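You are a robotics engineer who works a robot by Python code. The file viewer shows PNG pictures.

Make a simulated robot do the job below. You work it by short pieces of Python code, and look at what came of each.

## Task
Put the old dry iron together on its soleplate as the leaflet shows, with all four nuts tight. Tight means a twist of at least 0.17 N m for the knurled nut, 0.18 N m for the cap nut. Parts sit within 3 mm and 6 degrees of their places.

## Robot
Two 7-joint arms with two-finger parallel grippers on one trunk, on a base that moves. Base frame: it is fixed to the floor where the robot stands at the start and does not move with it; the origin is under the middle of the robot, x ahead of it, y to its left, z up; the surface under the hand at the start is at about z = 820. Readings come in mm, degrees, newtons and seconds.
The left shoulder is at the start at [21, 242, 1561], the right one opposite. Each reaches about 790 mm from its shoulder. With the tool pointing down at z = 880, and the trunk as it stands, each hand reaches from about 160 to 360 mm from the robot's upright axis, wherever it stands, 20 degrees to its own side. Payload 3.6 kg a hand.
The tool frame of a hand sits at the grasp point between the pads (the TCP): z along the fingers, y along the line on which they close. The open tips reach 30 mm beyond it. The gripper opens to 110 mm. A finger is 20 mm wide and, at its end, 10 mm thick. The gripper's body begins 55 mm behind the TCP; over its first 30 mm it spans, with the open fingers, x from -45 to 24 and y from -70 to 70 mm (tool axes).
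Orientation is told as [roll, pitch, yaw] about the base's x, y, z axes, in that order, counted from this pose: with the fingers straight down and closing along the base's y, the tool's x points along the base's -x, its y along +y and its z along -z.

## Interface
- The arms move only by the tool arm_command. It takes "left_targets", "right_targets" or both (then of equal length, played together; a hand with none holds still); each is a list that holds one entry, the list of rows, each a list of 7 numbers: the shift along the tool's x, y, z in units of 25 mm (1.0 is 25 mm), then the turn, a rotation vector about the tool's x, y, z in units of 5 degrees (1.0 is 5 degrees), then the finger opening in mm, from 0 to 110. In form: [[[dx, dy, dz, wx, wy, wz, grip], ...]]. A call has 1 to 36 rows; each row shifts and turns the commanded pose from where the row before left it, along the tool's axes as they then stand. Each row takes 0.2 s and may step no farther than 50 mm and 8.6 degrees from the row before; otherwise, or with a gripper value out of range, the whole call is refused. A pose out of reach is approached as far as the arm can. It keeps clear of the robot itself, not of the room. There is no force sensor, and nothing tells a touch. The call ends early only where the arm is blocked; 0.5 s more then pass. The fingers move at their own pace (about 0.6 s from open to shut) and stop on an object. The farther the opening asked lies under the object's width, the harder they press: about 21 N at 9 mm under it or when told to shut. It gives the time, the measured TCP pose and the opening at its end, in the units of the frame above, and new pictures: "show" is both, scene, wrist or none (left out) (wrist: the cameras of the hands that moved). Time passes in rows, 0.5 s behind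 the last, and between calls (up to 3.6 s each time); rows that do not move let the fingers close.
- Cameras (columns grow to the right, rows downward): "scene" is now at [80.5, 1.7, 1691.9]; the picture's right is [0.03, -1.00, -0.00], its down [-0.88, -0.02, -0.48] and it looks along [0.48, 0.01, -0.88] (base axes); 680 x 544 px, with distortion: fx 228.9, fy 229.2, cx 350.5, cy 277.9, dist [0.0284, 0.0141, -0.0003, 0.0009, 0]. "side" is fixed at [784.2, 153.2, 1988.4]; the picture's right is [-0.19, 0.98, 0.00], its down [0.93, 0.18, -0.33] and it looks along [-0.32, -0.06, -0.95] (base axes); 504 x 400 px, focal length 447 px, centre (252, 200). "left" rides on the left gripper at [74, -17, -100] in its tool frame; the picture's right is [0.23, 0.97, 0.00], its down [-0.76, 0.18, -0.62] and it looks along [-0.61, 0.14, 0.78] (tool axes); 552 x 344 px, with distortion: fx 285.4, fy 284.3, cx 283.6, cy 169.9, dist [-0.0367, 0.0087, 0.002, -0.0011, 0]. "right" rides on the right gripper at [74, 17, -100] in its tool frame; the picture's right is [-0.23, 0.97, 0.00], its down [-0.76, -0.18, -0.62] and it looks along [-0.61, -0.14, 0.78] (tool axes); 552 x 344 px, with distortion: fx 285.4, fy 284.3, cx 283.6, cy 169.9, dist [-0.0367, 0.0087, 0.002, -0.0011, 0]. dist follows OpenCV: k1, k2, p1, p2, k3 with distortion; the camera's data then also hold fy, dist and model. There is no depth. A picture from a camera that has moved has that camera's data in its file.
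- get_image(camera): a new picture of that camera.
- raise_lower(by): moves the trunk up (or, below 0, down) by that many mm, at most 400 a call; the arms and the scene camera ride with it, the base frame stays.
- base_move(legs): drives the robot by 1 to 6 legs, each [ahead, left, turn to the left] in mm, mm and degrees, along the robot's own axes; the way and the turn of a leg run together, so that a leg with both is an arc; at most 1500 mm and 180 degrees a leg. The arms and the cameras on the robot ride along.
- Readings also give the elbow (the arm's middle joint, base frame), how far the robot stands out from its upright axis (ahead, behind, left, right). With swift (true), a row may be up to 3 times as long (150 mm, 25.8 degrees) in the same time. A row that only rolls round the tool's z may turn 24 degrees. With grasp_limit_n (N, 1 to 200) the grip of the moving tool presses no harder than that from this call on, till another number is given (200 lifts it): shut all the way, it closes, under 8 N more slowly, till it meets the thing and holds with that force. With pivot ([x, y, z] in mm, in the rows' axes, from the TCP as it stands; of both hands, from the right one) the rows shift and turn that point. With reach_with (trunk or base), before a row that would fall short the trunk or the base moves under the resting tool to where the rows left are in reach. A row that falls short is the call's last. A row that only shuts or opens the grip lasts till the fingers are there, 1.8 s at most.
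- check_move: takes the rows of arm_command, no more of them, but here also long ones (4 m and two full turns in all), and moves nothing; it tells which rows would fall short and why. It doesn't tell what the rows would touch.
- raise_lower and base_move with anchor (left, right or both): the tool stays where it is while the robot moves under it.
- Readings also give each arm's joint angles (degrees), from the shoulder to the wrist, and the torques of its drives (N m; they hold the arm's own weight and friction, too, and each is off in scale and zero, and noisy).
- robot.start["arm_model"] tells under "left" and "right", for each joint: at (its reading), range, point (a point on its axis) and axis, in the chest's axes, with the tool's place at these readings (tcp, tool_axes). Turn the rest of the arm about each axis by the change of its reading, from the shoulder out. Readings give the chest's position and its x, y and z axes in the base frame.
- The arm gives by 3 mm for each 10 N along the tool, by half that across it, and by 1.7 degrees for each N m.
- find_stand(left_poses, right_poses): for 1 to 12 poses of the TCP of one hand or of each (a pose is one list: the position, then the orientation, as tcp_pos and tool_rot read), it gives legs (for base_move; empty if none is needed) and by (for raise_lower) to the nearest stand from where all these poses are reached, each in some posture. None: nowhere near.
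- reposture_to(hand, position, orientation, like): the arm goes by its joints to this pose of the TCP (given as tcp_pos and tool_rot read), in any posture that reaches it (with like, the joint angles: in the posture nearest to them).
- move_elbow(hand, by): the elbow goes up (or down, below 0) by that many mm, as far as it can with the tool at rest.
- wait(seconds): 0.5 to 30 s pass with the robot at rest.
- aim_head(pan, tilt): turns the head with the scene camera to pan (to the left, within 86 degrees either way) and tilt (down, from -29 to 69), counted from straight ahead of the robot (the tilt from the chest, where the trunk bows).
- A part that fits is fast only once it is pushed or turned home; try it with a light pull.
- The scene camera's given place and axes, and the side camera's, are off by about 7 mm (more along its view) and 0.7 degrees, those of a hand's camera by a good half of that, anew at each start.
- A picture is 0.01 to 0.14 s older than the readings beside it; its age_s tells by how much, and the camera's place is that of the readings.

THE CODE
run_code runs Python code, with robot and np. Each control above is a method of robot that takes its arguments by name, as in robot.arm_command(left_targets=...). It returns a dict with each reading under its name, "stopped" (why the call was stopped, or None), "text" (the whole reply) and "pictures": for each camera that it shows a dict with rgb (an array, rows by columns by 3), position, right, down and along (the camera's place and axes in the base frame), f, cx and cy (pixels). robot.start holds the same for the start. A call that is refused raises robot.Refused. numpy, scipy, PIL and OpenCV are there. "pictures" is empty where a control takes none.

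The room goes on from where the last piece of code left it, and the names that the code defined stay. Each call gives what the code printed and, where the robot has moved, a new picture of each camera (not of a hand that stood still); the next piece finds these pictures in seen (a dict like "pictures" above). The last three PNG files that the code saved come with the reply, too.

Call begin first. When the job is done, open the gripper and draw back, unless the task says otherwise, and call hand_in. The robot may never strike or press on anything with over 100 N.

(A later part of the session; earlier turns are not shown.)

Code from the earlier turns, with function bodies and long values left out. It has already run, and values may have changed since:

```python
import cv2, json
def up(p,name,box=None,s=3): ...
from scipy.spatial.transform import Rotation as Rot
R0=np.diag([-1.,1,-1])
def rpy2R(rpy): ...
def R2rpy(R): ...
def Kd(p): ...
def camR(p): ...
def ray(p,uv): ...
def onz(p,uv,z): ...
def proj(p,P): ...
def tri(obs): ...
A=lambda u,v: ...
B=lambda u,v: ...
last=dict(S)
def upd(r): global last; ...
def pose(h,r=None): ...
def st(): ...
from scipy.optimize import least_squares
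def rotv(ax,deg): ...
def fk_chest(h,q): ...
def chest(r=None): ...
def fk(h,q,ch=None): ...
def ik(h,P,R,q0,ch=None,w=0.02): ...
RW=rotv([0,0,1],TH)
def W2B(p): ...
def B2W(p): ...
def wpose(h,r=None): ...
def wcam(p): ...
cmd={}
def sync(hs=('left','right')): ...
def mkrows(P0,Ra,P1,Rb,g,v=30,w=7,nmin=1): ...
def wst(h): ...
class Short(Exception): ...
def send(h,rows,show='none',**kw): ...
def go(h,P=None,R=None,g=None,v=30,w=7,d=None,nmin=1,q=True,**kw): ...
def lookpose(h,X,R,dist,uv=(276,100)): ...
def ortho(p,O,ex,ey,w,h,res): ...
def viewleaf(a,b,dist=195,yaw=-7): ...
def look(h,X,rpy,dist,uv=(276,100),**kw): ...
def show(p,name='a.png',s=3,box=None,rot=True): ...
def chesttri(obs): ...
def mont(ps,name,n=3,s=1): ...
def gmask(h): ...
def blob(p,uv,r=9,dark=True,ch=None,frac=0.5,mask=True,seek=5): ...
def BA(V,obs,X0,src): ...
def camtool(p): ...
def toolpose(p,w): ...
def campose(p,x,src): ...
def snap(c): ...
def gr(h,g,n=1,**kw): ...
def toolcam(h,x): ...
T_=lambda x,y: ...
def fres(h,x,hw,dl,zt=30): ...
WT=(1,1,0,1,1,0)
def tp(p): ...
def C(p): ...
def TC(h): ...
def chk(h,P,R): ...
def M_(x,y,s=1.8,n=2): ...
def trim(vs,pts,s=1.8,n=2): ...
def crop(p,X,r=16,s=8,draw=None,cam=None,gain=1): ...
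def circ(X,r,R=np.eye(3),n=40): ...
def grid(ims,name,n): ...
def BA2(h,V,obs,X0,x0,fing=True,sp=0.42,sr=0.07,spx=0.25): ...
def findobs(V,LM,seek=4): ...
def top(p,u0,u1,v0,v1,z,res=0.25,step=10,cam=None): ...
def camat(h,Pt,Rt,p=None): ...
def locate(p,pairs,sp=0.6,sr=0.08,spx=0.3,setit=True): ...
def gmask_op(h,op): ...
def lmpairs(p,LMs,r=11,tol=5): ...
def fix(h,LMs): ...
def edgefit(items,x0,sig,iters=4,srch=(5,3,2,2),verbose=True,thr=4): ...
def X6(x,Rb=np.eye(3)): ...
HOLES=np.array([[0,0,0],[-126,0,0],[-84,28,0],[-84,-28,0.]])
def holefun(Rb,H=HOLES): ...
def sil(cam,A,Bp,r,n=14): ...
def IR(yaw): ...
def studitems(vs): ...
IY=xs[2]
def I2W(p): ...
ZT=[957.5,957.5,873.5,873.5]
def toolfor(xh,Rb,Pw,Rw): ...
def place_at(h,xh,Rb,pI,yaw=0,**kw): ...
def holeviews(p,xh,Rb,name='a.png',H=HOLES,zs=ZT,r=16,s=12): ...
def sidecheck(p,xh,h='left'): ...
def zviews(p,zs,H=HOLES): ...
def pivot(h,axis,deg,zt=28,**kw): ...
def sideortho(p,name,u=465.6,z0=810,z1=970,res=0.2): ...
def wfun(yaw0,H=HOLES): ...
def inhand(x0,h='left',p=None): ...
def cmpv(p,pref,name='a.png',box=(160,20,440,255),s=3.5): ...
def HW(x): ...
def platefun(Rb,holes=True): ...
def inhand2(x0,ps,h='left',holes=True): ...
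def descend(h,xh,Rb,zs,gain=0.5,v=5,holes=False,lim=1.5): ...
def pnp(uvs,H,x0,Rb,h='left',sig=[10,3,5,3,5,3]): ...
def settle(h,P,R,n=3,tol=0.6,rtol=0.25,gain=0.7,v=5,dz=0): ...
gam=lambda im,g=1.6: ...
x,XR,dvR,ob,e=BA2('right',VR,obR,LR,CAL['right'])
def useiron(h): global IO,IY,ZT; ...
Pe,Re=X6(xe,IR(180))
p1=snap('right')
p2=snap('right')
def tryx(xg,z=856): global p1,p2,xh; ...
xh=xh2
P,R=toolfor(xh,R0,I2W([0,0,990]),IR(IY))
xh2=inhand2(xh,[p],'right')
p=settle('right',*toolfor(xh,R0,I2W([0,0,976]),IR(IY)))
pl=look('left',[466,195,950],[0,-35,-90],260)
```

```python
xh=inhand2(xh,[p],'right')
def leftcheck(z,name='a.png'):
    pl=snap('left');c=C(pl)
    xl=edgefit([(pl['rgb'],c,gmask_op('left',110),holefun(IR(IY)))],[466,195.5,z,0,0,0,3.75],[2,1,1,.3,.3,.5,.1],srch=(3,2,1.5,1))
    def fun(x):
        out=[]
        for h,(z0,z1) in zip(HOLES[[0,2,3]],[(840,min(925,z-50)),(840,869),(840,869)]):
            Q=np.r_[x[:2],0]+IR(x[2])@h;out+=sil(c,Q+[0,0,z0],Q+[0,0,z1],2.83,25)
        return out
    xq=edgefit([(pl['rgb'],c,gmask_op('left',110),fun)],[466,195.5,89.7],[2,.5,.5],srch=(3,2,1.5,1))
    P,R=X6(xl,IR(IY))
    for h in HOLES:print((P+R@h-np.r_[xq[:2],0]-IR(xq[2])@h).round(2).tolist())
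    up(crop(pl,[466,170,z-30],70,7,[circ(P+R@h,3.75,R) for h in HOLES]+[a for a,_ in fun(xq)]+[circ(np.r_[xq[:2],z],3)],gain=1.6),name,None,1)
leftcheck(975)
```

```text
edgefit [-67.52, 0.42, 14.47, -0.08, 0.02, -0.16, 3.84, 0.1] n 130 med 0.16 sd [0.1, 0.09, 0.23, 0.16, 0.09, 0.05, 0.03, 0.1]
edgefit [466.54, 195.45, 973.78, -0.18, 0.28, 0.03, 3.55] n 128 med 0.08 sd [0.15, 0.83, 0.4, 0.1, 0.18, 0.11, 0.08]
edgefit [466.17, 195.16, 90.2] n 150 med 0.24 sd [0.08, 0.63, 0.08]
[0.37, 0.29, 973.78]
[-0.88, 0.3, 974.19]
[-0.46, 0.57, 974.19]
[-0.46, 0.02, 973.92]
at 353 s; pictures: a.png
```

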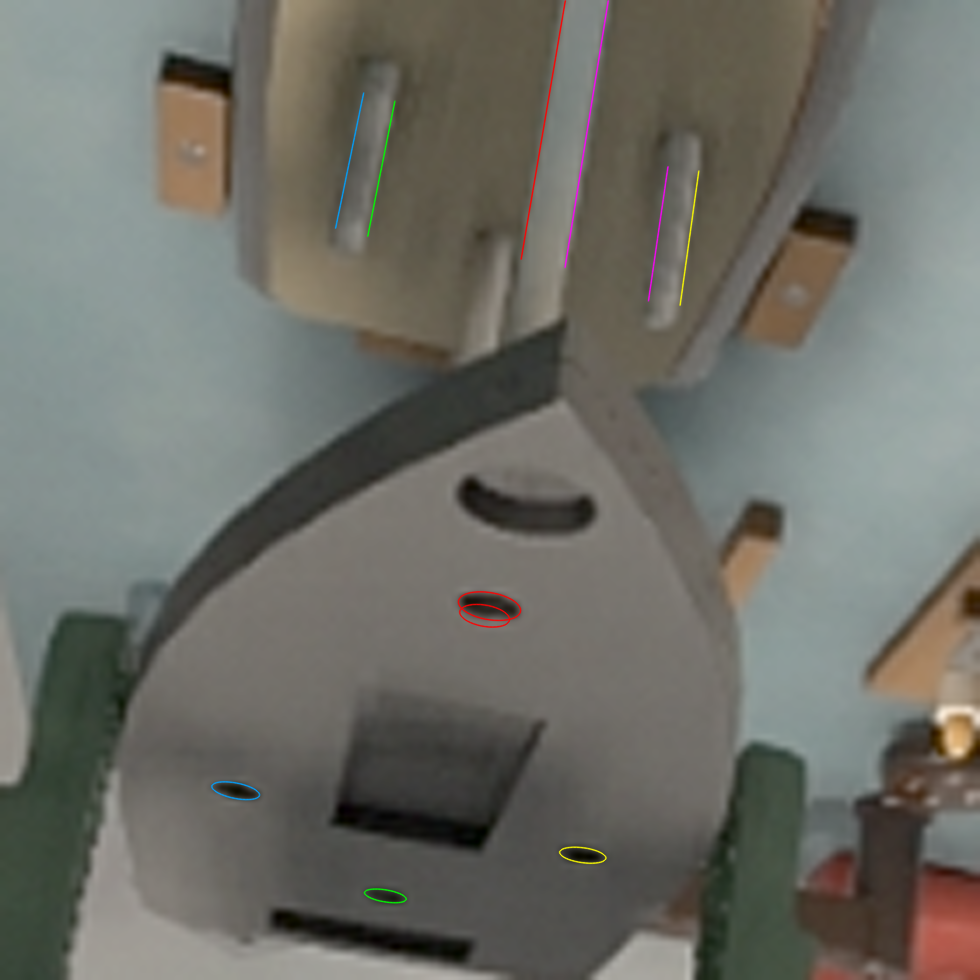

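```python
p=settle('right',*toolfor(xh,R0,I2W([0,0,970]),IR(IY)),n=2)
ps=descend('right',xh,R0,[966,962,955],gain=0.3,v=2,holes=False,lim=1.2)
holeviews(ps[-1],xh,R0);pl=snap('left');up(gam(pl['rgb'][40:200,180:350]),'b.png',None,6)
```

```text
settle [0.15, 0.52, -1.1] [0.13, -0.07, -0.03]
z 966 err [-0.44, -0.2, 0.32] op 92.6 edgefit [-67.47, 0.41, 14.35, -0.13, 0.05, -0.14, 3.84, 0.05] n 67 med 0.11 sd [1.21, 0.66, 0.85, 1.39, 0.49, 0.16, 0.05, 0.29]
z 962 err [-2.01, 0.07, -0.1] op 92.6 edgefit [-67.41, 0.39, 14.3, -0.16, 0.03, -0.13, 3.84, 0.04] n 69 med 0.1 sd [1.18, 0.66, 0.84, 1.39, 0.47, 0.16, 0.05, 0.29]
z 955 err [-0.44, 0.95, -0.55] op 92.6 edgefit [-67.35, 0.37, 14.26, -0.19, 0.02, -0.13, 3.84, 0.04] n 68 med 0.1 sd [1.22, 0.66, 0.86, 1.39, 0.49, 0.16, 0.05, 0.29]
hole-stud [-0.36, 0.99, -3.39]
hole-stud [-0.49, 0.99, -3.69]
hole-stud [-0.45, 1.01, 80.39]
hole-stud [-0.45, 0.96, 80.43]
at 356 s; pictures: scene, right, side, a.png, b.png
```

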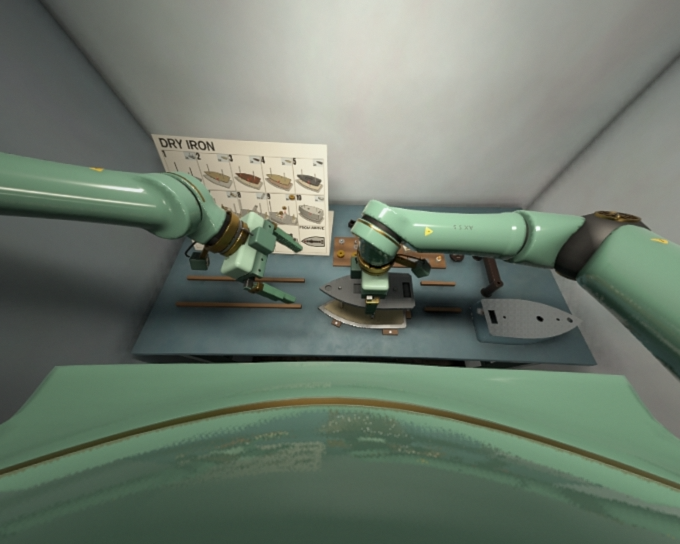

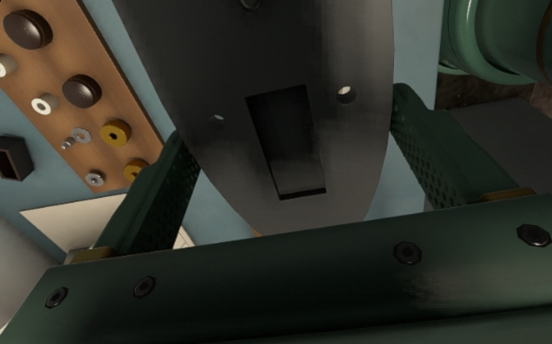

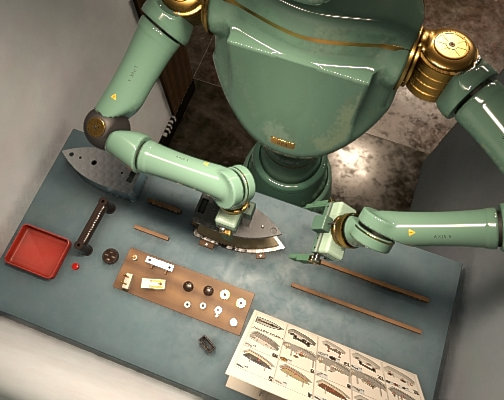

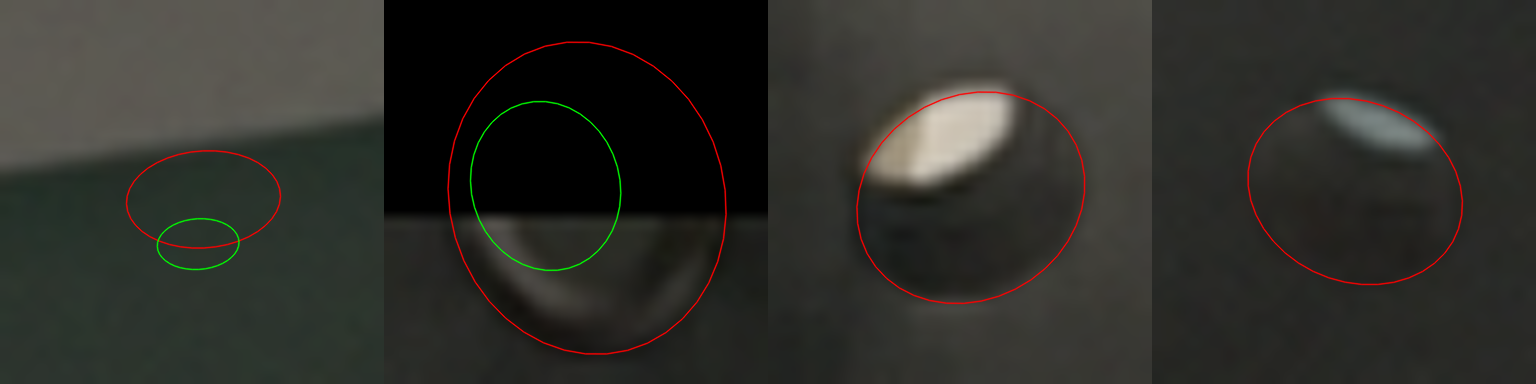

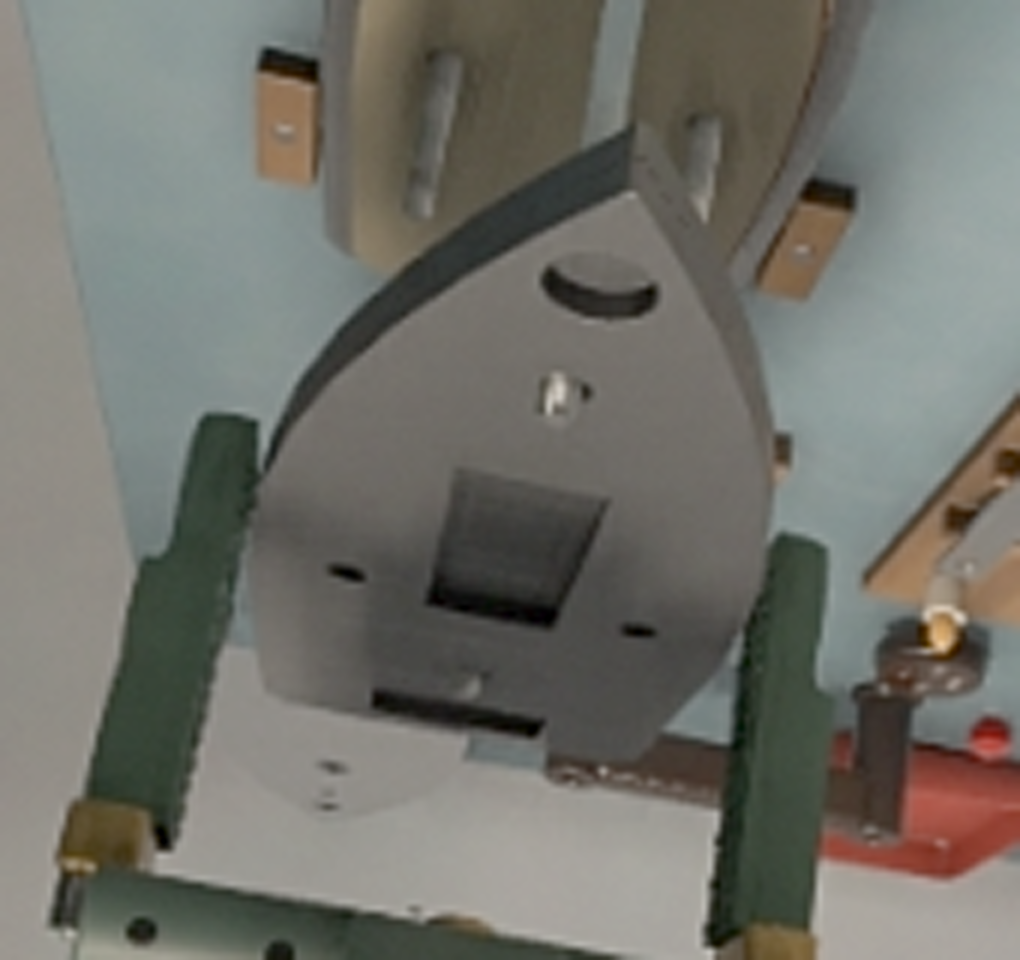

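```python
cmd['right']=(cmd['right'][0],rotv([0,0,1],-0.15)@cmd['right'][1])
ps=descend('right',xh,R0,[940,924,908,895,886,880,872,862,853],gain=0.3,v=4,holes=False,lim=1.5)
wst('right');pl=snap('left');up(gam(pl['rgb'][0:170,180:380]),'b.png',None,6)
```

```text
z 940 err [-0.82, -0.16, -1.1] op 92.6 edgefit [-67.51, 0.4, 14.44, -0.07, 0.08, -0.13, 3.84, 0.06] n 68 med 0.07 sd [1.18, 0.65, 0.83, 1.38, 0.47, 0.16, 0.05, 0.28]
z 924 err [-0.39, -0.01, 0.54] op 92.6 edgefit [-67.62, 0.38, 14.46, -0.03, 0.11, -0.11, 3.84, 0.04] n 69 med 0.09 sd [1.18, 0.65, 0.83, 1.38, 0.47, 0.16, 0.05, 0.29]
z 908 err [-0.51, -1.45, -0.34] op 92.6 edgefit [-67.68, 0.34, 14.5, -0.1, 0.16, -0.09, 3.84, 0.03] n 69 med 0.09 sd [1.18, 0.65, 0.84, 1.38, 0.48, 0.16, 0.05, 0.29]
z 895 err [0.35, 1.2, -0.25] op 92.6 edgefit [-67.68, 0.34, 14.45, -0.07, 0.13, -0.09, 3.84, 0.03] n 69 med 0.11 sd [1.19, 0.65, 0.84, 1.38, 0.48, 0.16, 0.05, 0.29]
z 886 err [-0.0, -0.31, -1.08] op 92.6 edgefit [-67.7, 0.37, 14.48, 0.03, 0.15, -0.08, 3.84, 0.03] n 69 med 0.1 sd [1.19, 0.66, 0.84, 1.39, 0.47, 0.16, 0.05, 0.29]
z 880 err [-0.79, -0.35, -0.46] op 92.6 edgefit [-67.55, 0.41, 14.42, 0.09, 0.08, -0.1, 3.84, 0.06] n 69 med 0.11 sd [1.19, 0.66, 0.83, 1.4, 0.48, 0.16, 0.05, 0.28]
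z 872 err [0.48, -0.4, -0.05] op 92.6 edgefit [-68.86, 0.39, 14.93, -0.18, 0.15, -0.26, 3.84, 0.1] n 66 med 0.13 sd [1.36, 0.67, 0.93, 1.39, 0.54, 0.17, 0.05, 0.28]
z 862 err [-0.16, 0.66, -0.75] op 92.6 edgefit [-67.92, 0.46, 14.29, -0.34, -0.27, -0.37, 3.84, 0.12] n 63 med 0.09 sd [1.3, 0.67, 0.88, 1.43, 0.52, 0.17, 0.05, 0.28]
z 853 err [-0.55, -0.08, -0.58] op 92.6 edgefit [-67.83, 0.47, 14.28, -0.2, -0.23, -0.33, 3.84, 0.14] n 61 med 0.1 sd [1.35, 0.66, 0.9, 1.4, 0.53, 0.17, 0.05, 0.29]
right [465.9 127.3 865.9] [-0.1 -0.1 89.3] op 92.6 err [ 0.1 -0.8 -1.6] [ 0.1 -0.  -0.1] elb [ 405.6 -148.1 1122.4] q [  56   21  -94  100 -158   97  145]
at 366 s; pictures: scene, right, side, b.png
```

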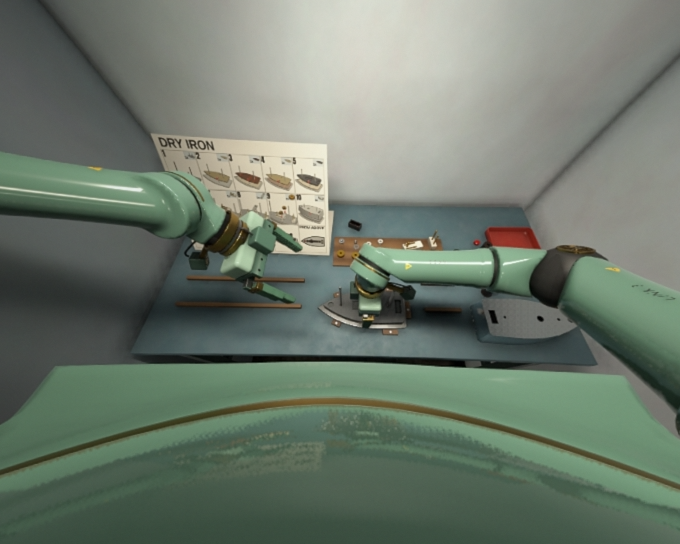

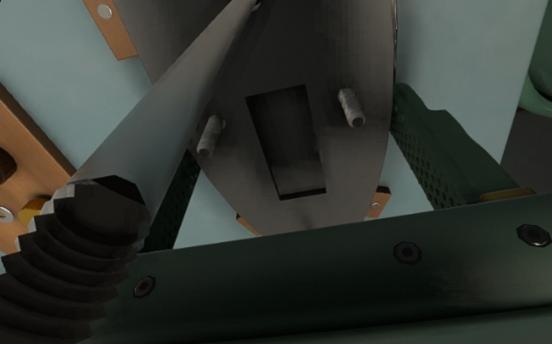

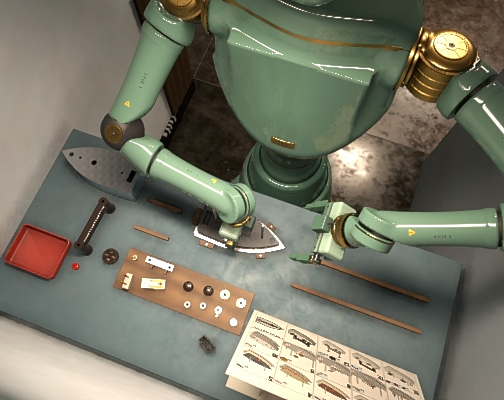

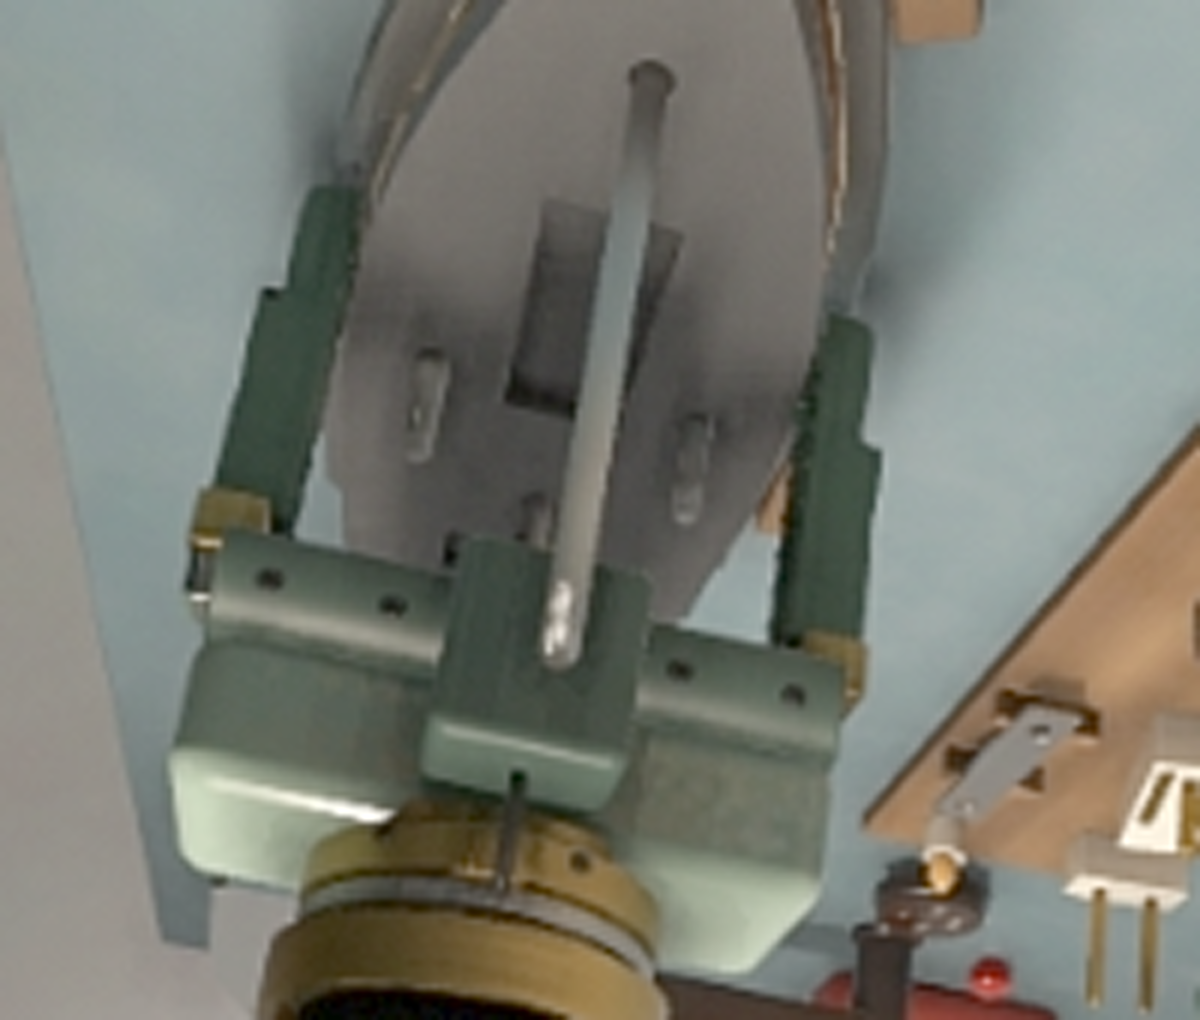

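```python
for f in[12,9,8,7,6.5,6,5.5,5,4.5,4,3.5,3,2.5,2]:
    send('right',[[0,0,0,0,0,0,0.]]*2,grasp_limit_n=f);p=snap('right')
    d=np.abs(p['rgb'][80:200,240:335].astype(float)-ps[-1]['rgb'][80:200,240:335]).mean();print(f,p['op'],round(d,2))
    if d>4:break
show(p,'a.png',2)
```

```text
12 92.7 2.91
9 92.7 7.01
at 367 s; pictures: scene, side, a.png
```

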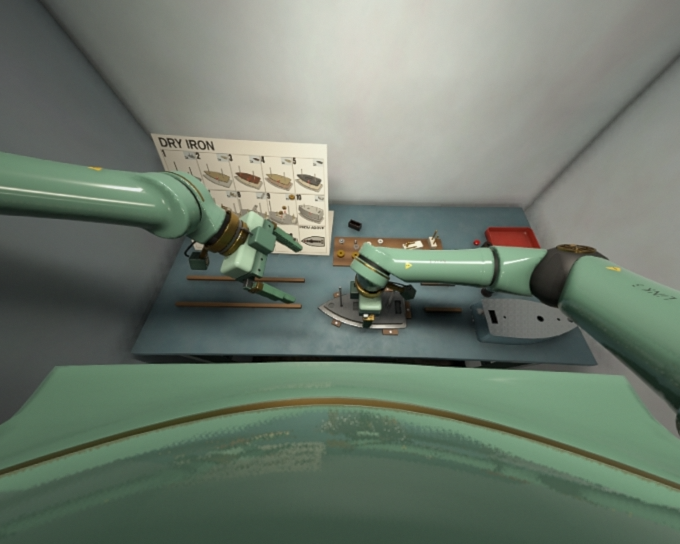

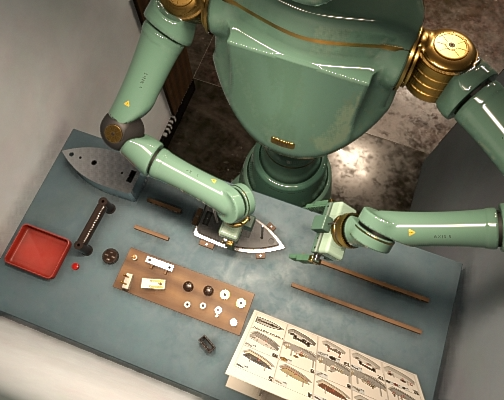

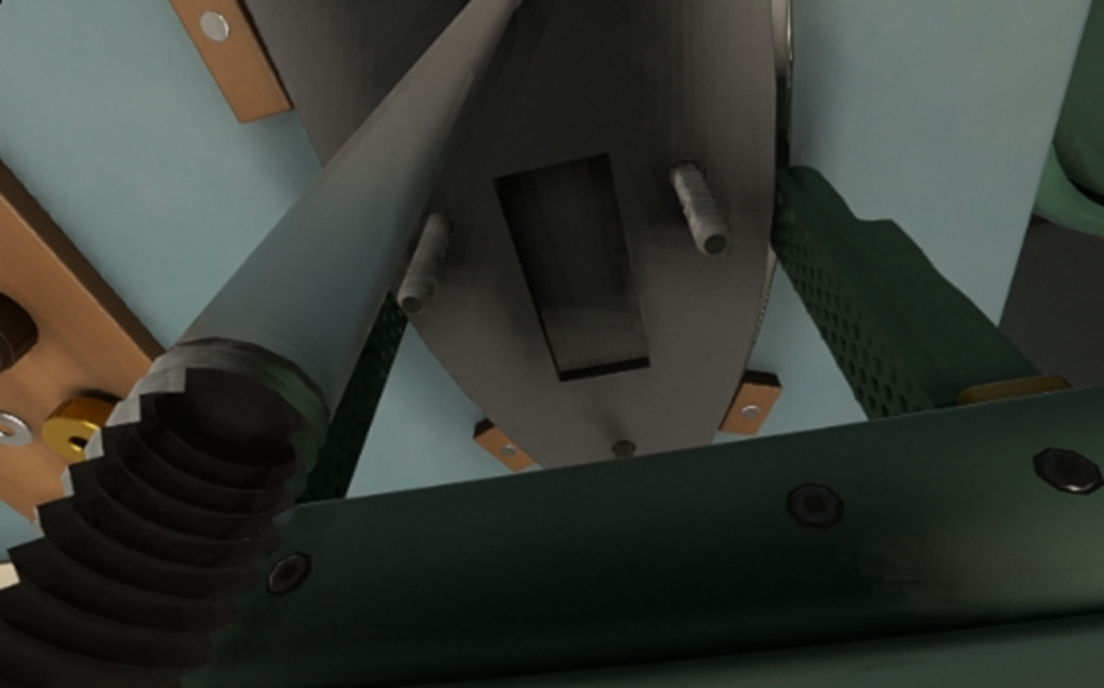

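```python
gr('right',102,n=2,grasp_limit_n=200)
go('right',d=[0,0,140],v=18)
go('left',[560,330,1060],[0,-15,-90]);go('left',[600,350,1050],[0,0,-90])
go('right',[500,100,1010],[0,0,-200],g=110)
iv=[]
iv.append(look('right',[466,130,860],[0,-15,-180],270));sideortho(iv[-1],'a.png',z0=780)
iv.append(look('right',[466,130,870],[0,0,-135],270))
iv.append(look('right',[466,130,870],[0,0,-90],270))
go('right',[600,60,1000],[0,0,-45])
bv=[]
for X_,rpy,d in [([640,-40,835],[0,0,0],210),([640,-40,835],[0,0,-90],210),([640,-50,835],[0,0,-150],210),([650,90,835],[0,0,-150],210),([650,90,835],[0,0,-90],210),([650,90,835],[0,-10,0],215)]:
    R=rpy2R(rpy);P=lookpose('right',X_,R,d);t=chk('right',P,R)['text']
    if t!='every row is in reach':print(rpy,P,t);continue
    bv.append(look('right',X_,rpy,d))
mont(bv,'b.png',2,1.8)
```

```text
opening 102.0
right [ 465.8  127.2 1006.1] [ 0.   0.1 89.4] op 102.0 err [ 0.  -1.  -1.4] [-0.1  0.1 -0. ] elb [ 449.5 -162.7 1197.3] q [  71   23  -89  116 -148  113  146]
left [ 561.4  329.9 1062.2] [  0.  -14.9 -89.9] op 110.0 err [ 1.4 -0.1  2.2] [0.1 0.  0.1] elb [ 418.6  605.9 1356.3] q [ 108   42 -120  109  119  -63  -13]
left [ 601.4  353.2 1051.6] [ -0.   -0.4 -89.9] op 110.0 err [1.4 3.2 1.6] [-0.4 -0.   0.1] elb [ 446.4  558.2 1374.5] q [ 110   31 -126   98  123  -72  -11]
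right [ 499.7   99.8 1009.4] [  0.3  -0.1 160.1] op 109.7 err [-0.3 -0.2 -0.6] [-0.2  0.2  0.1] elb [ 456.  -183.2 1254. ] q [  83   27  -99  113 -133   97   77]
right [534.9 115.1 991.1] [ -0.1 -15.  180. ] op 109.7 err [-1.5  0.5 -0.5] [ 0.1 -0.  -0. ] elb [ 468.5 -142.3 1249.3] q [  83   19 -100   89 -115   98   39]
right [ 500.9  143.8 1013.8] [   0.3   -0.1 -135.1] op 109.7 err [-0.   0.7 -1.6] [-0.3 -0.1 -0.1] elb [ 477.5 -134.1 1284.6] q [  90   18 -106  108 -125   90   20]
right [ 479.6  162.6 1014.5] [  0.3  -0.5 -90.1] op 109.7 err [-1.8 -1.3 -0.9] [-0.5 -0.3 -0.1] elb [ 482.6 -107.6 1305.9] q [  95   13 -111  109 -120   84  -17]
right [600.7  58.5 999.4] [ -0.3  -0.1 -44.9] op 109.7 err [ 0.7 -1.5 -0.6] [-0.3  0.1  0.1] elb [ 466.7 -159.9 1317.8] q [  98   23 -119   91 -107   74  -90]
right [629.3 -32.9 924. ] [0.1 0.1 0.1] op 109.7 err [-0.7 -1.1 -1.8] [0.1 0.1 0.1] elb [ 452.1 -196.9 1281.5] q [  91   29 -125   80 -103   64 -147]
right [648.  -31.8 923.4] [  0.   -0.1 -90.2] op 109.7 err [-0.2 -1.8 -2.4] [-0.1  0.  -0.2] elb [ 452.6 -191.4 1263.7] q [  87   28 -117   74 -106   69  -63]
right [651.6 -54.3 924.4] [  -0.1    0.1 -149.9] op 109.7 err [-1.1 -2.2 -1.4] [ 0.1 -0.   0.1] elb [ 445.8 -206.9 1252.5] q [  84   32 -112   73 -110   72   -7]
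right [661.4  86.5 923.1] [  -0.1    0.  -149.9] op 109.7 err [-1.3 -1.3 -2.7] [0.1 0.1 0.1] elb [ 475.   -97.5 1237.4] q [  82   11 -111   60 -110   76    0]
right [656.9  99.  923.3] [ -0.2  -0.2 -89.9] op 109.7 err [-1.3 -0.9 -2.5] [-0.2  0.2  0.1] elb [ 476.9  -85.8 1245.1] q [  84    9 -115   61 -106   74  -58]
right [621.3  97.9 924.4] [ -0.2 -10.2   0.1] op 109.7 err [-0.3 -0.9 -2.5] [-0.2 -0.2  0.1] elb [ 479.1 -108.4 1282. ] q [  92   13 -127   84 -115   59 -118]
at 395 s; pictures: scene, right, left, side, a.png, b.png
```

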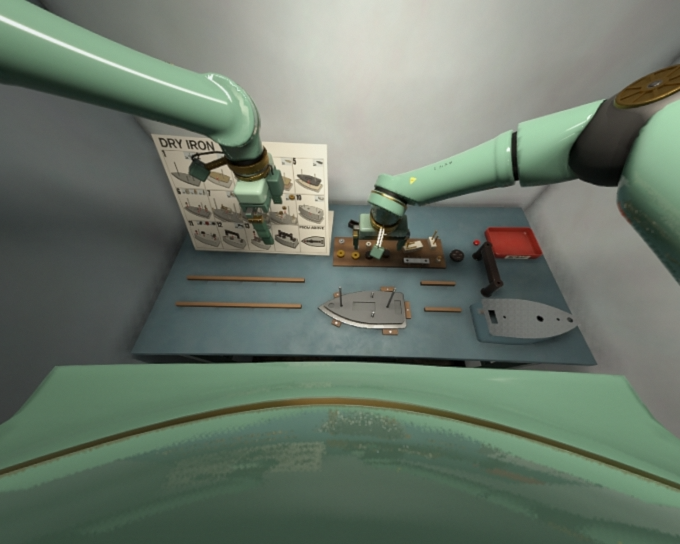

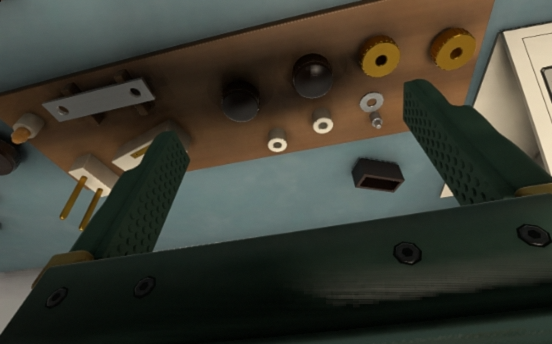

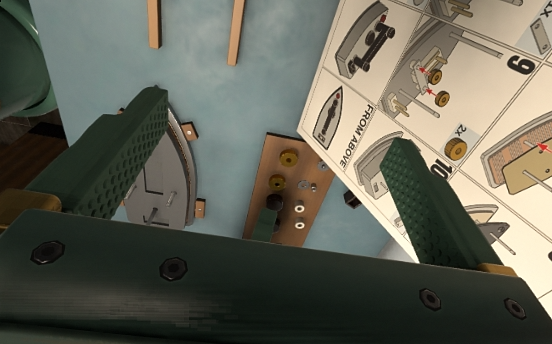

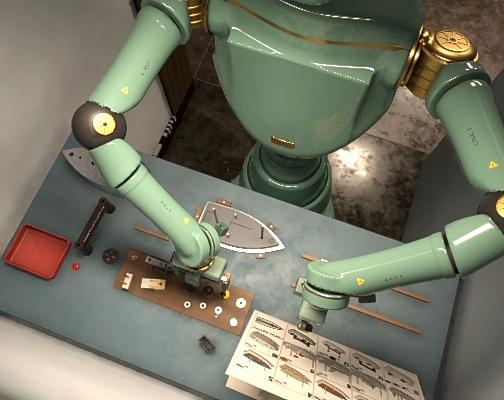

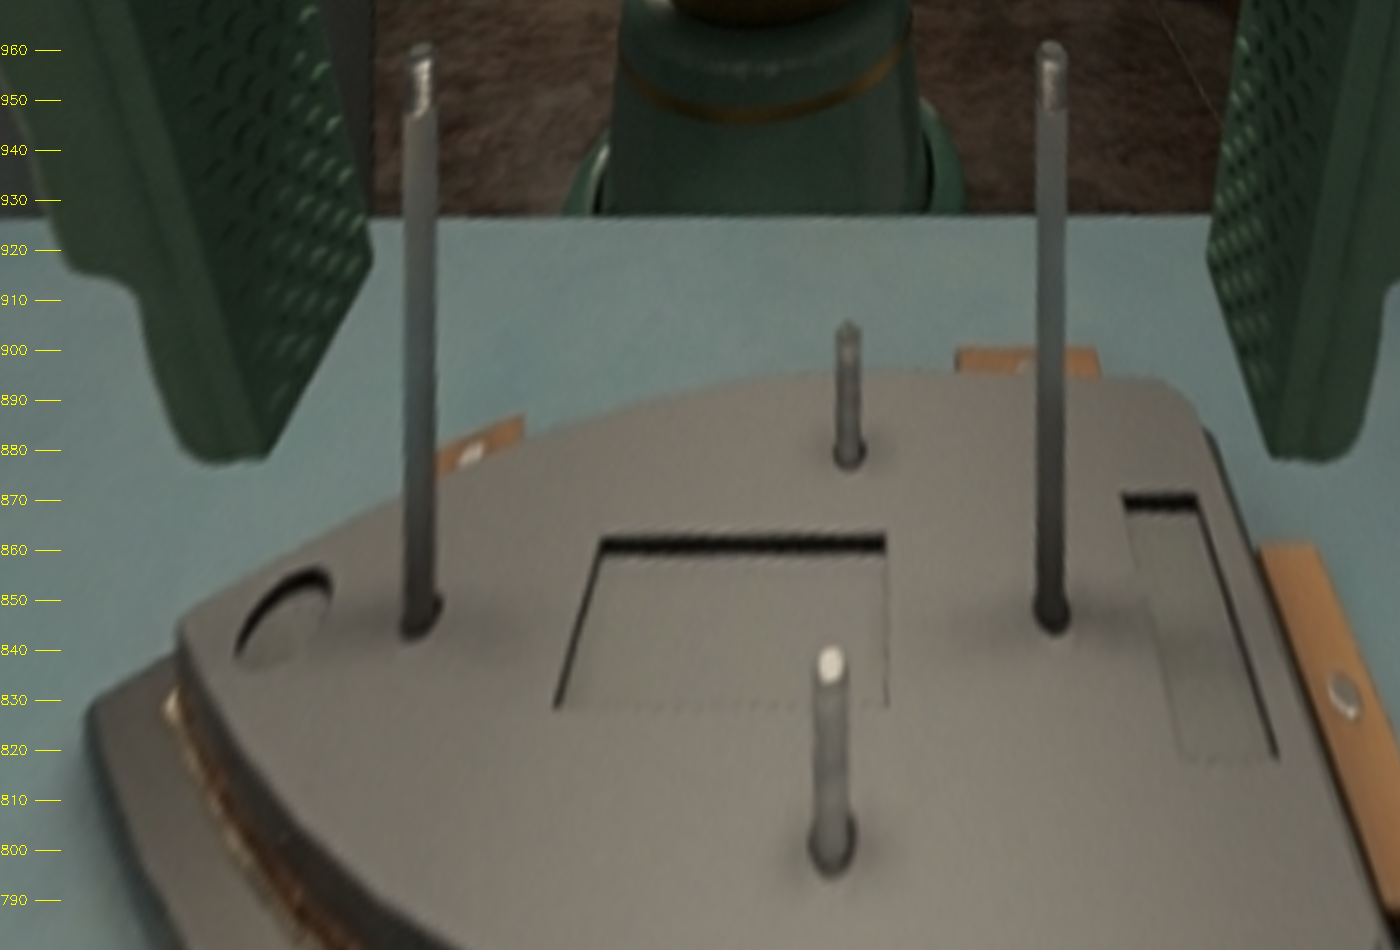

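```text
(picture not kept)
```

```python
PB={'sp1':[(920,192),(1562,695),(613,1421),(1492,1498)],'sp2':[(1441,692),(569,1325),(1575,1464)],
'h1':[(441,138),(1451,225),(500,847),(1107,1438)],'h2':[(599,103),(1404,83),(358,807),(1674,915),(484,1598),(1237,1403)],
'lamp':[(339,193),(1494,312),(603,868),(1025,1484)],'pin1':[(397,362),(1635,331),(671,776),(1106,1630)],'pin2':[(418,392),(1688,320),(700,708),(1140,1650)],
'spin':[(622,263),(1552,77),(362,706),(590,1630)],'tA':[(625,195),(1501,47),(353,724)],'tB':[(646,243),(1567,7),(341,645)],'tC':[(515,299),(1638,171),(538,649)],'tD':[(485,256),(1579,198),(534,725)],
'n1':[(1300,783),(1680,1346)],'n2':[(1164,731),(1814,1333)],'w1':[(1329,660),(1662,1422)],'b1':[(270,123),(1464,329),(627,896)],'b2':[(378,340),(766,647)]}
Q={};ob=[]
for k,v in PB.items():
    Q[k]=trim(bv,v)[0]
    for q in v:
        i,uv=M_(*q);ob.append((i,k,uv,0.7))
def BAv(V,ob,X0,sp=0.45,sr=0.07):
    ks=list(X0);nv=len(V);T0=[tp(p) for p in V]
    def po(i,d):return T0[i][0]+d[:3],Rot.from_rotvec(np.radians(d[3:])).as_matrix()@T0[i][1]
    def f(a):
        dv=a[:6*nv].reshape(-1,6);X=dict(zip(ks,a[6*nv:].reshape(-1,3)));cs=[camat(V[i]['hand'],*po(i,dv[i])) for i in range(nv)]
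        return np.concatenate([(proj(cs[o[0]],X[o[1]])-o[2])/o[3] for o in ob]+[(dv/[sp,sp,sp,sr,sr,sr]).ravel()])
    s=least_squares(f,np.r_[np.zeros(6*nv),np.concatenate([X0[k] for k in ks])],loss='soft_l1',f_scale=2)
    dv=s.x[:6*nv].reshape(-1,6)
    for i,p in enumerate(V):p['tp',WT]=po(i,dv[i])
    print('BAv rms',np.sqrt((s.fun[:2*len(ob)]**2).mean()).round(2),np.abs(dv).max(0).round(2).tolist())
    return dict(zip(ks,s.x[6*nv:].reshape(-1,3)))
Q=BAv(bv,ob,Q)
for k in Q:print(k,Q[k].round(2).tolist())
def seg(A,Bp,n=10):
    t=np.linspace(.08,.92,n)[:,None];return np.array(A,float)+(np.array(Bp,float)-A)*t
def rect(P,R,x0,x1,y0,y1,z=0,n=10):
    c=[P+R@[x,y,z] for x,y in[(x0,y0),(x1,y0),(x1,y1),(x0,y1)]];return [(seg(c[i],c[(i+1)%4],n),None) for i in range(4)]
def ppfun(Rb):
    f0=platefun(Rb,False)
    def fun(x):
        P,R=X6(x,Rb);return f0(x)+rect(P,R,-93,-31.3,-12.65,12.65,0,16)+rect(P,R,-162.3,-145.3,-19.7,19.7)+[(circ(P+R@[27.2,0,0],7.65,R,24)[:-1],None)]
    return fun
xpp=edgefit([(p['rgb'],C(p),gmask_op('right',110),ppfun(IR(IY))) for p in iv],[466.3,195.7,845.5,0,0,0,3.7,0],[2,2,2,1,1,1,.1,.3],srch=(3,2,1.5,1))
grid([gam(top(bv[i],590,700,-130,30,z,0.17)) for i,z in((0,Q['tA'][2]),(2,Q['tA'][2]))],'a.png',2)
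```

```text
BAv rms 8.07 [0.77, 0.38, 0.31, 0.03, 0.03, 0.05]
sp1 [689.74, 78.89, 841.68]
sp2 [679.44, 116.29, 841.41]
h1 [619.7, -57.5, 841.65]
h2 [619.75, -1.89, 840.6]
lamp [627.01, -97.55, 849.92]
pin1 [679.92, -88.5, 886.56]
pin2 [697.95, -87.18, 886.23]
spin [667.19, -3.72, 868.95]
tA [653.4, 2.44, 847.02]
tB [675.59, 8.73, 846.9]
tC [691.96, -48.15, 846.66]
tD [669.55, -54.92, 844.66]
n1 [634.72, 157.82, 842.88]
n2 [640.63, 203.68, 842.51]
w1 [675.63, 154.84, 830.21]
b1 [604.46, -122.23, 827.36]
b2 [713.3, -121.28, 831.75]
edgefit [466.42, 195.48, 847.78, 0.26, -0.4, -0.22, 3.7, 0.35] n 736 med 0.27 sd [0.08, 0.06, 0.15, 0.09, 0.16, 0.05, 0.1, 0.06]
at 395 s; pictures: a.png
```

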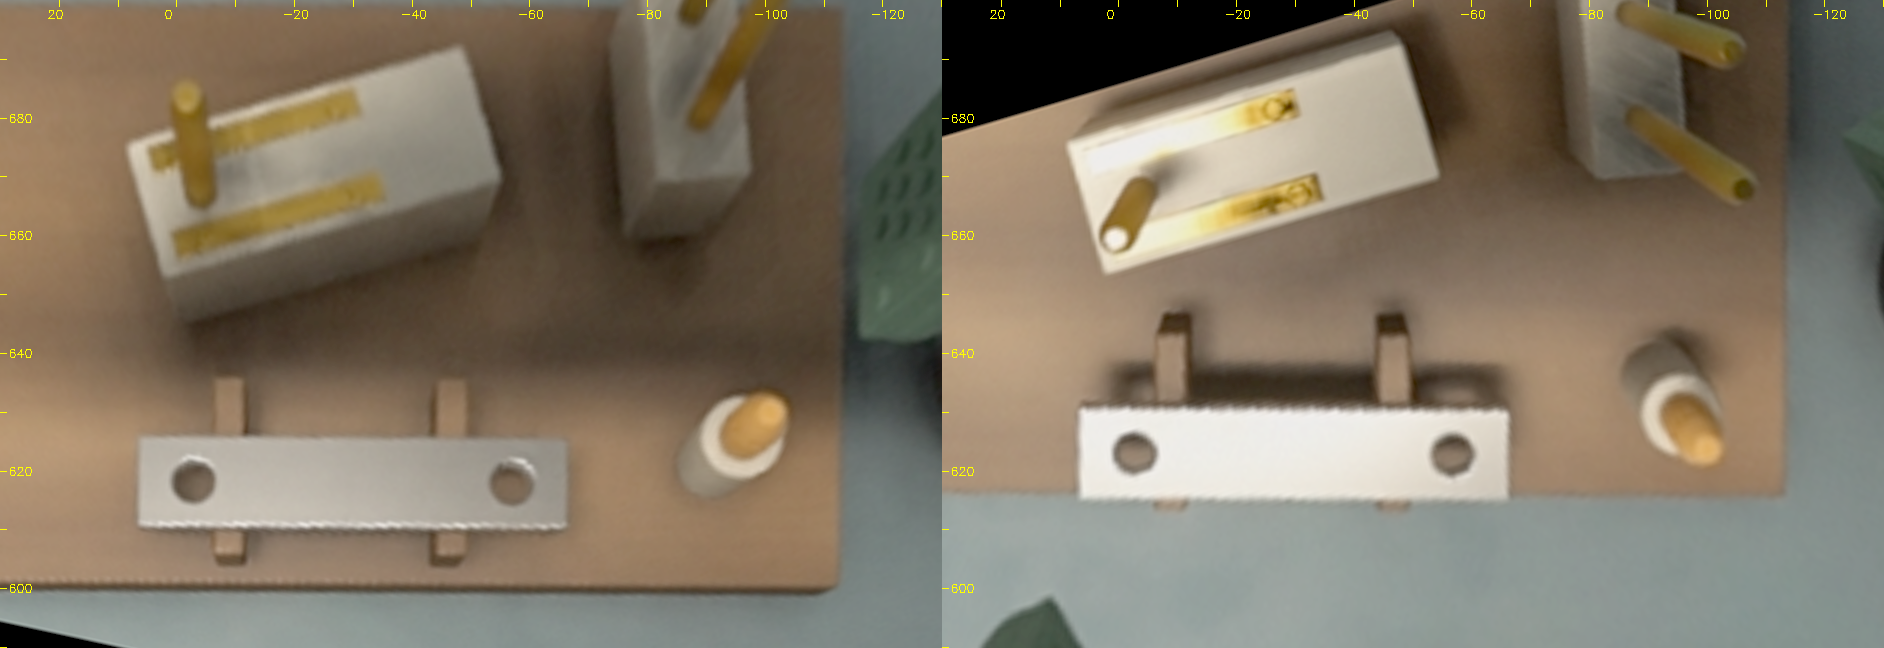

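```python
for o in ob:
    e=np.linalg.norm(proj(C(bv[o[0]]),Q[o[1]])-o[2])
    if e>1.5:print(o[0],o[1],round(e,1))
def studcont(c,zlo=(850,850,850,850),which=(0,1,2,3)):
    out=[]
    for i in which:
        Qs=I2W(HOLES[i]);zt=ZT[i]+.5
        out+=sil(c,Qs+[0,0,zlo[i]],Qs+[0,0,zt-3],2.83,24 if i<2 else 10)
    return out
def screwcont():return [(circ(XR[k]+[0,0,.1],2.6,n=12)[:-1],None) for k in XR if k[0]=='k']
def jointfit(vs,objfun,x0,sig,fixed=None,sp=0.5,upd_=True,**kw):
    """objfun(x,cam)->contours; per-view shift of the camera is modelled by shifting all contours"""
    n=len(x0);its=[]
    for i,p in enumerate(vs):
        c=C(p);fx=fixed(c) if fixed else []
        def fun(x,i=i,c=c,fx=fx):
            d=x[n+3*i:n+3*i+3];return [(a-d,po) for a,po in objfun(x[:n],c)+fx]
        its.append((p['rgb'],c,gmask_op(p['hand'],p['op']),fun))
    x=edgefit(its,np.r_[x0,np.zeros(3*len(vs))],np.r_[sig,np.full(3*len(vs),sp)],verbose=False,**kw)
    print('jointfit',x[:n].round(2).tolist(),'views',x[n:].round(1).tolist())
    if upd_:
        for i,p in enumerate(vs):
            P,R=tp(p);p['tp',WT]=(P+x[n+3*i:n+3*i+3],R)
    return x[:n]
f_=ppfun(IR(IY))
xpp=jointfit(iv,lambda x,c:f_(x),[466.3,195.7,845.3,0,0,0,3.7,0],[1,1,1.5,.5,.5,.5,.1,.2],fixed=lambda c:studcont(c)+screwcont(),srch=(2,1.5,1,1))
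def overlay(p,conts,X,r=70,s=6,gain=1.5):
    return crop(p,X,r,s,[a for a,_ in conts],gain=gain)
grid([overlay(p,f_(xpp)+studcont(C(p))+screwcont(),I2W([-70,0,845]),140,3.4) for p in iv[:2]],'a.png',2)
```

```text
0 sp1 59.6
3 sp1 1.5
jointfit [466.15, 195.38, 846.59, -0.05, 0.25, 0.01, 3.7, -0.01] views [0.1, -0.1, -0.8, -0.3, -0.4, -0.2, 0.6, 0.2, -0.7]
at 395 s; pictures: a.png
```

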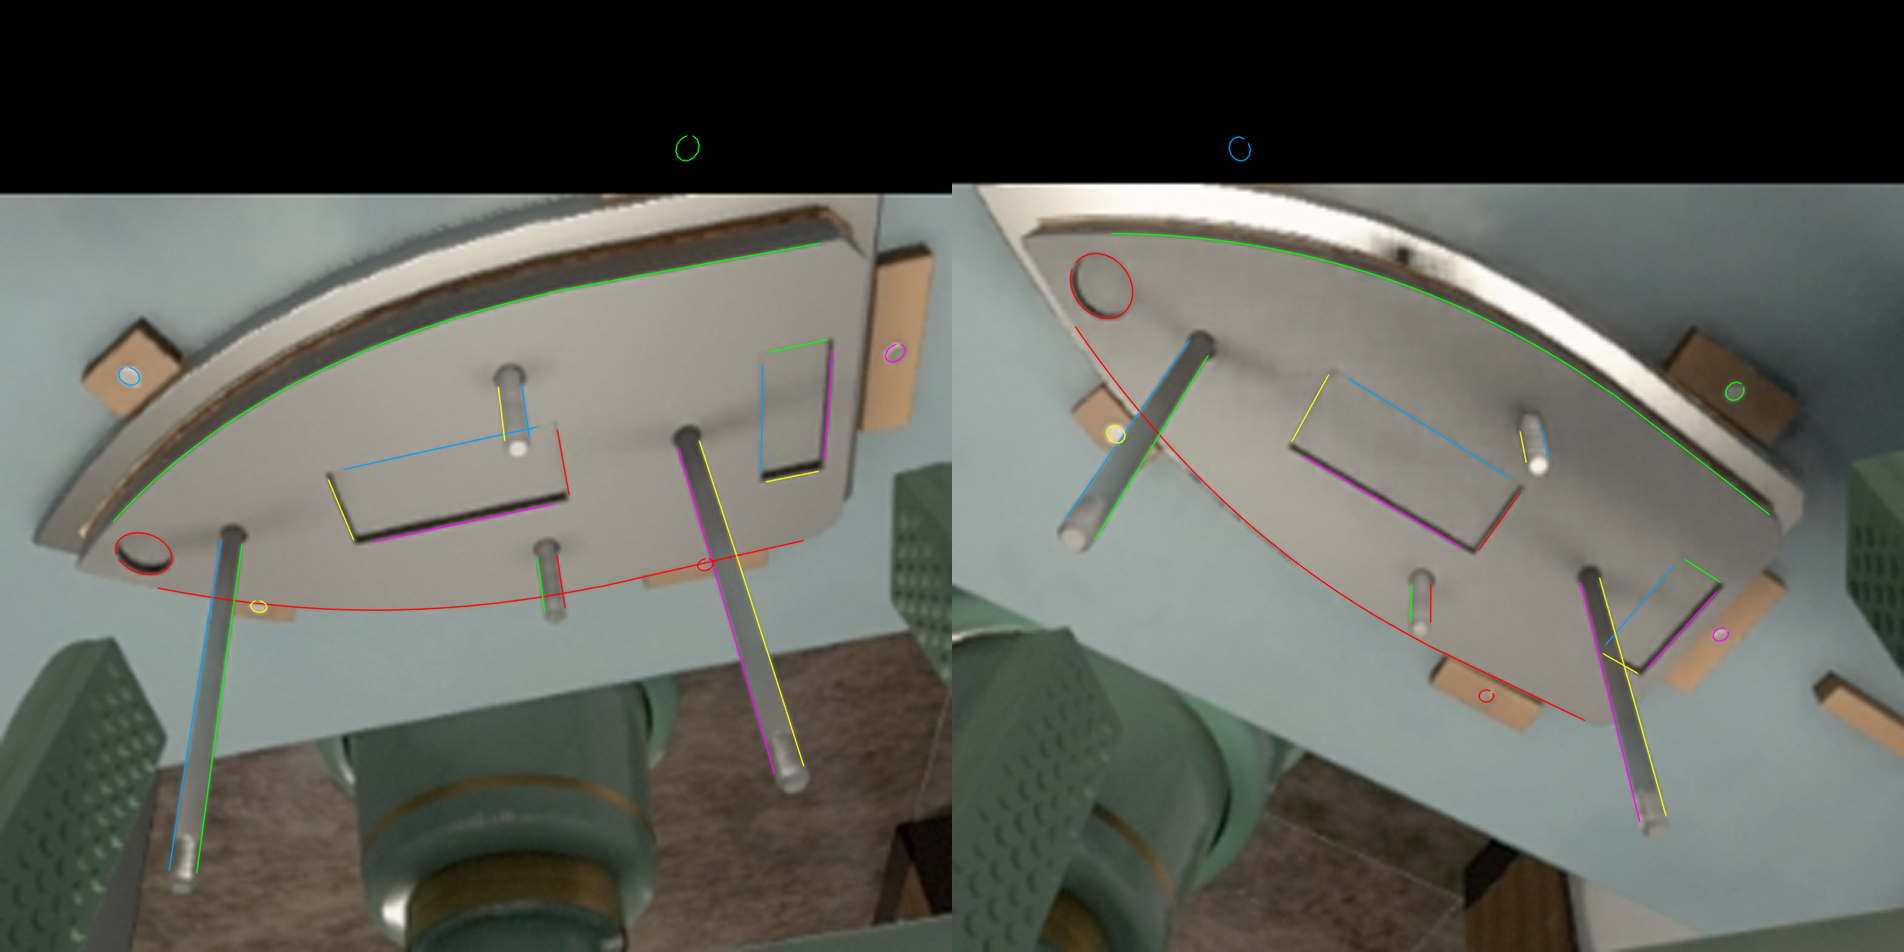

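```python
Pt,Rt=tp(p);xq=edgefit([(p['rgb'],TC('right'),gmask_op('right',92.7),ppfun(R0))],[-67.7,.4,22,0,0,0,3.7,0],[2,2,3,1,1,1,.1,.2],srch=(3,2,1.5,1));print(Pt,Pt+Rt@xq[:3])
ob=[o for o in ob if not(o[0]==0 and o[1]=='sp1')]
for q in bv:q.pop(('tp',WT))
Q=BAv(bv,ob,Q)
for k in Q:print(k,Q[k].round(2).tolist())
R=rpy2R([0,-50,-120]);P=lookpose('left',[480,215,838],R,215);print(P,P+R@[74,-17,-100],chk('left',P,R)['text'])
for q0 in([80,40,-100,100,100,-60,-50],):
    q,e=ik('left',W2B(P),RW@R,np.array(last['left_joint angles']));print(q,e,B2W(fk('left',q)[2][3]))
```

```text
edgefit [-67.75, 0.25, 22.39, 0.16, -0.11, -0.18, 3.7, 0.44] n 130 med 0.15 sd [0.13, 0.1, 0.2, 0.19, 0.11, 0.06, 0.1, 0.12]
[465.9 128.9 868.5] [466.4 196.6 846. ]
BAv rms 0.56 [0.71, 0.5, 0.28, 0.02, 0.03, 0.03]
sp1 [690.46, 77.91, 840.41]
sp2 [679.72, 116.09, 840.88]
h1 [619.55, -57.4, 841.59]
h2 [619.7, -1.84, 840.57]
lamp [626.89, -97.48, 849.86]
pin1 [679.82, -88.41, 886.5]
pin2 [697.86, -87.08, 886.18]
spin [667.12, -3.57, 868.97]
tA [653.26, 2.61, 846.89]
tB [675.48, 8.9, 846.8]
tC [691.87, -48.02, 846.57]
tD [669.45, -54.8, 844.56]
n1 [634.92, 157.74, 842.35]
n2 [640.86, 203.72, 841.96]
w1 [675.94, 154.75, 829.62]
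b1 [604.29, -122.21, 827.19]
b2 [713.24, -121.17, 831.69]
[523.1 285.4 887.6] [570.4 401.5 895.2] every row is in reach
[ 62.   33.9 -96.6  72.9 147.6 -70.3 -85.8] 0.016489728888245094 [ 406.   568.8 1161.6]
at 395 s; pictures: scene, side
```

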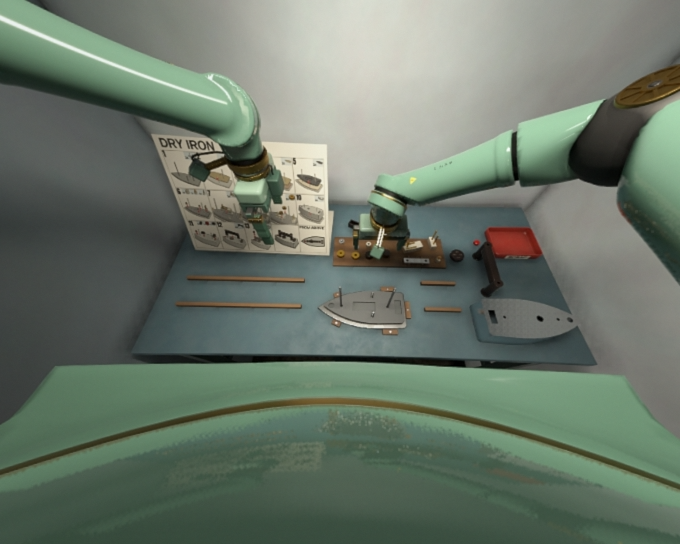

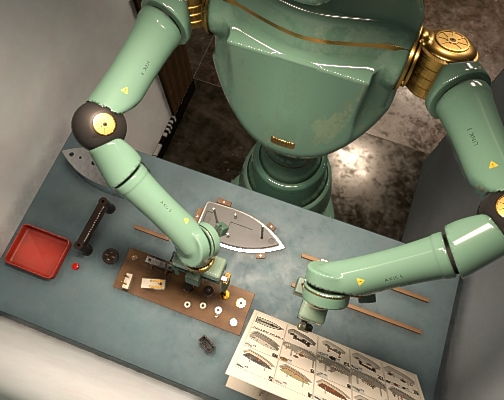

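```python
go('left',P+[15,30,70],R);go('left',P,R,v=15);pl=snap('left')
c=C(pl)
def stackview(pl,name,h='left'):
    c=C(pl);A=np.array([465.9,245.,0]);Bp=np.array([500.,180.,0]);ex=(Bp-A)/np.linalg.norm(Bp-A)
    im=gam(ortho(c,A-ex*25+[0,0,860],ex,np.array([0,0,-1.]),110,50,0.07)).copy()
    for z in range(815,860,5):cv2.putText(im,str(z),(0,int((860-z)/.07)+4),0,.45,(255,255,0));cv2.line(im,(35,int((860-z)/.07)),(330,int((860-z)/.07)),(255,255,0))
    up(im,name,None,1)
stackview(pl,'a.png');up(gam(pl['rgb'][20:190,170:400]),'b.png',None,7)
go('left',P+[15,30,70],R,v=15);go('left',[600,350,1050],[0,0,-90])
```

```text
left [538.6 316.1 957.9] [   0.   -50.3 -120.1] op 110.0 err [0.5 0.6 0.3] [-0.3  0.2 -0.1] elb [ 403.8  604.  1206.7] q [ 70  41 -97  81 152 -76 -80]
left [522.5 285.5 888.1] [  -0.1  -50.1 -119.9] op 110.0 err [-0.6  0.1  0.5] [-0.1  0.1  0. ] elb [ 401.7  570.6 1153.9] q [ 60  34 -94  73 146 -72 -84]
left [538.5 315.3 956.7] [  -0.1  -50.1 -119.9] op 110.0 err [ 0.4 -0.1 -0.9] [-0.1  0.1  0. ] elb [ 396.7  606.8 1192.7] q [ 67  41 -92  81 149 -78 -77]
left [ 600.7  350.7 1050.1] [  0.1  -0.4 -89.9] op 110.0 err [0.7 0.7 0.1] [-0.4 -0.1  0.1] elb [ 442.4  574.5 1341.9] q [ 103   35 -115   98  119  -82   -6]
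at 403 s; pictures: scene, side, a.png, b.png
```

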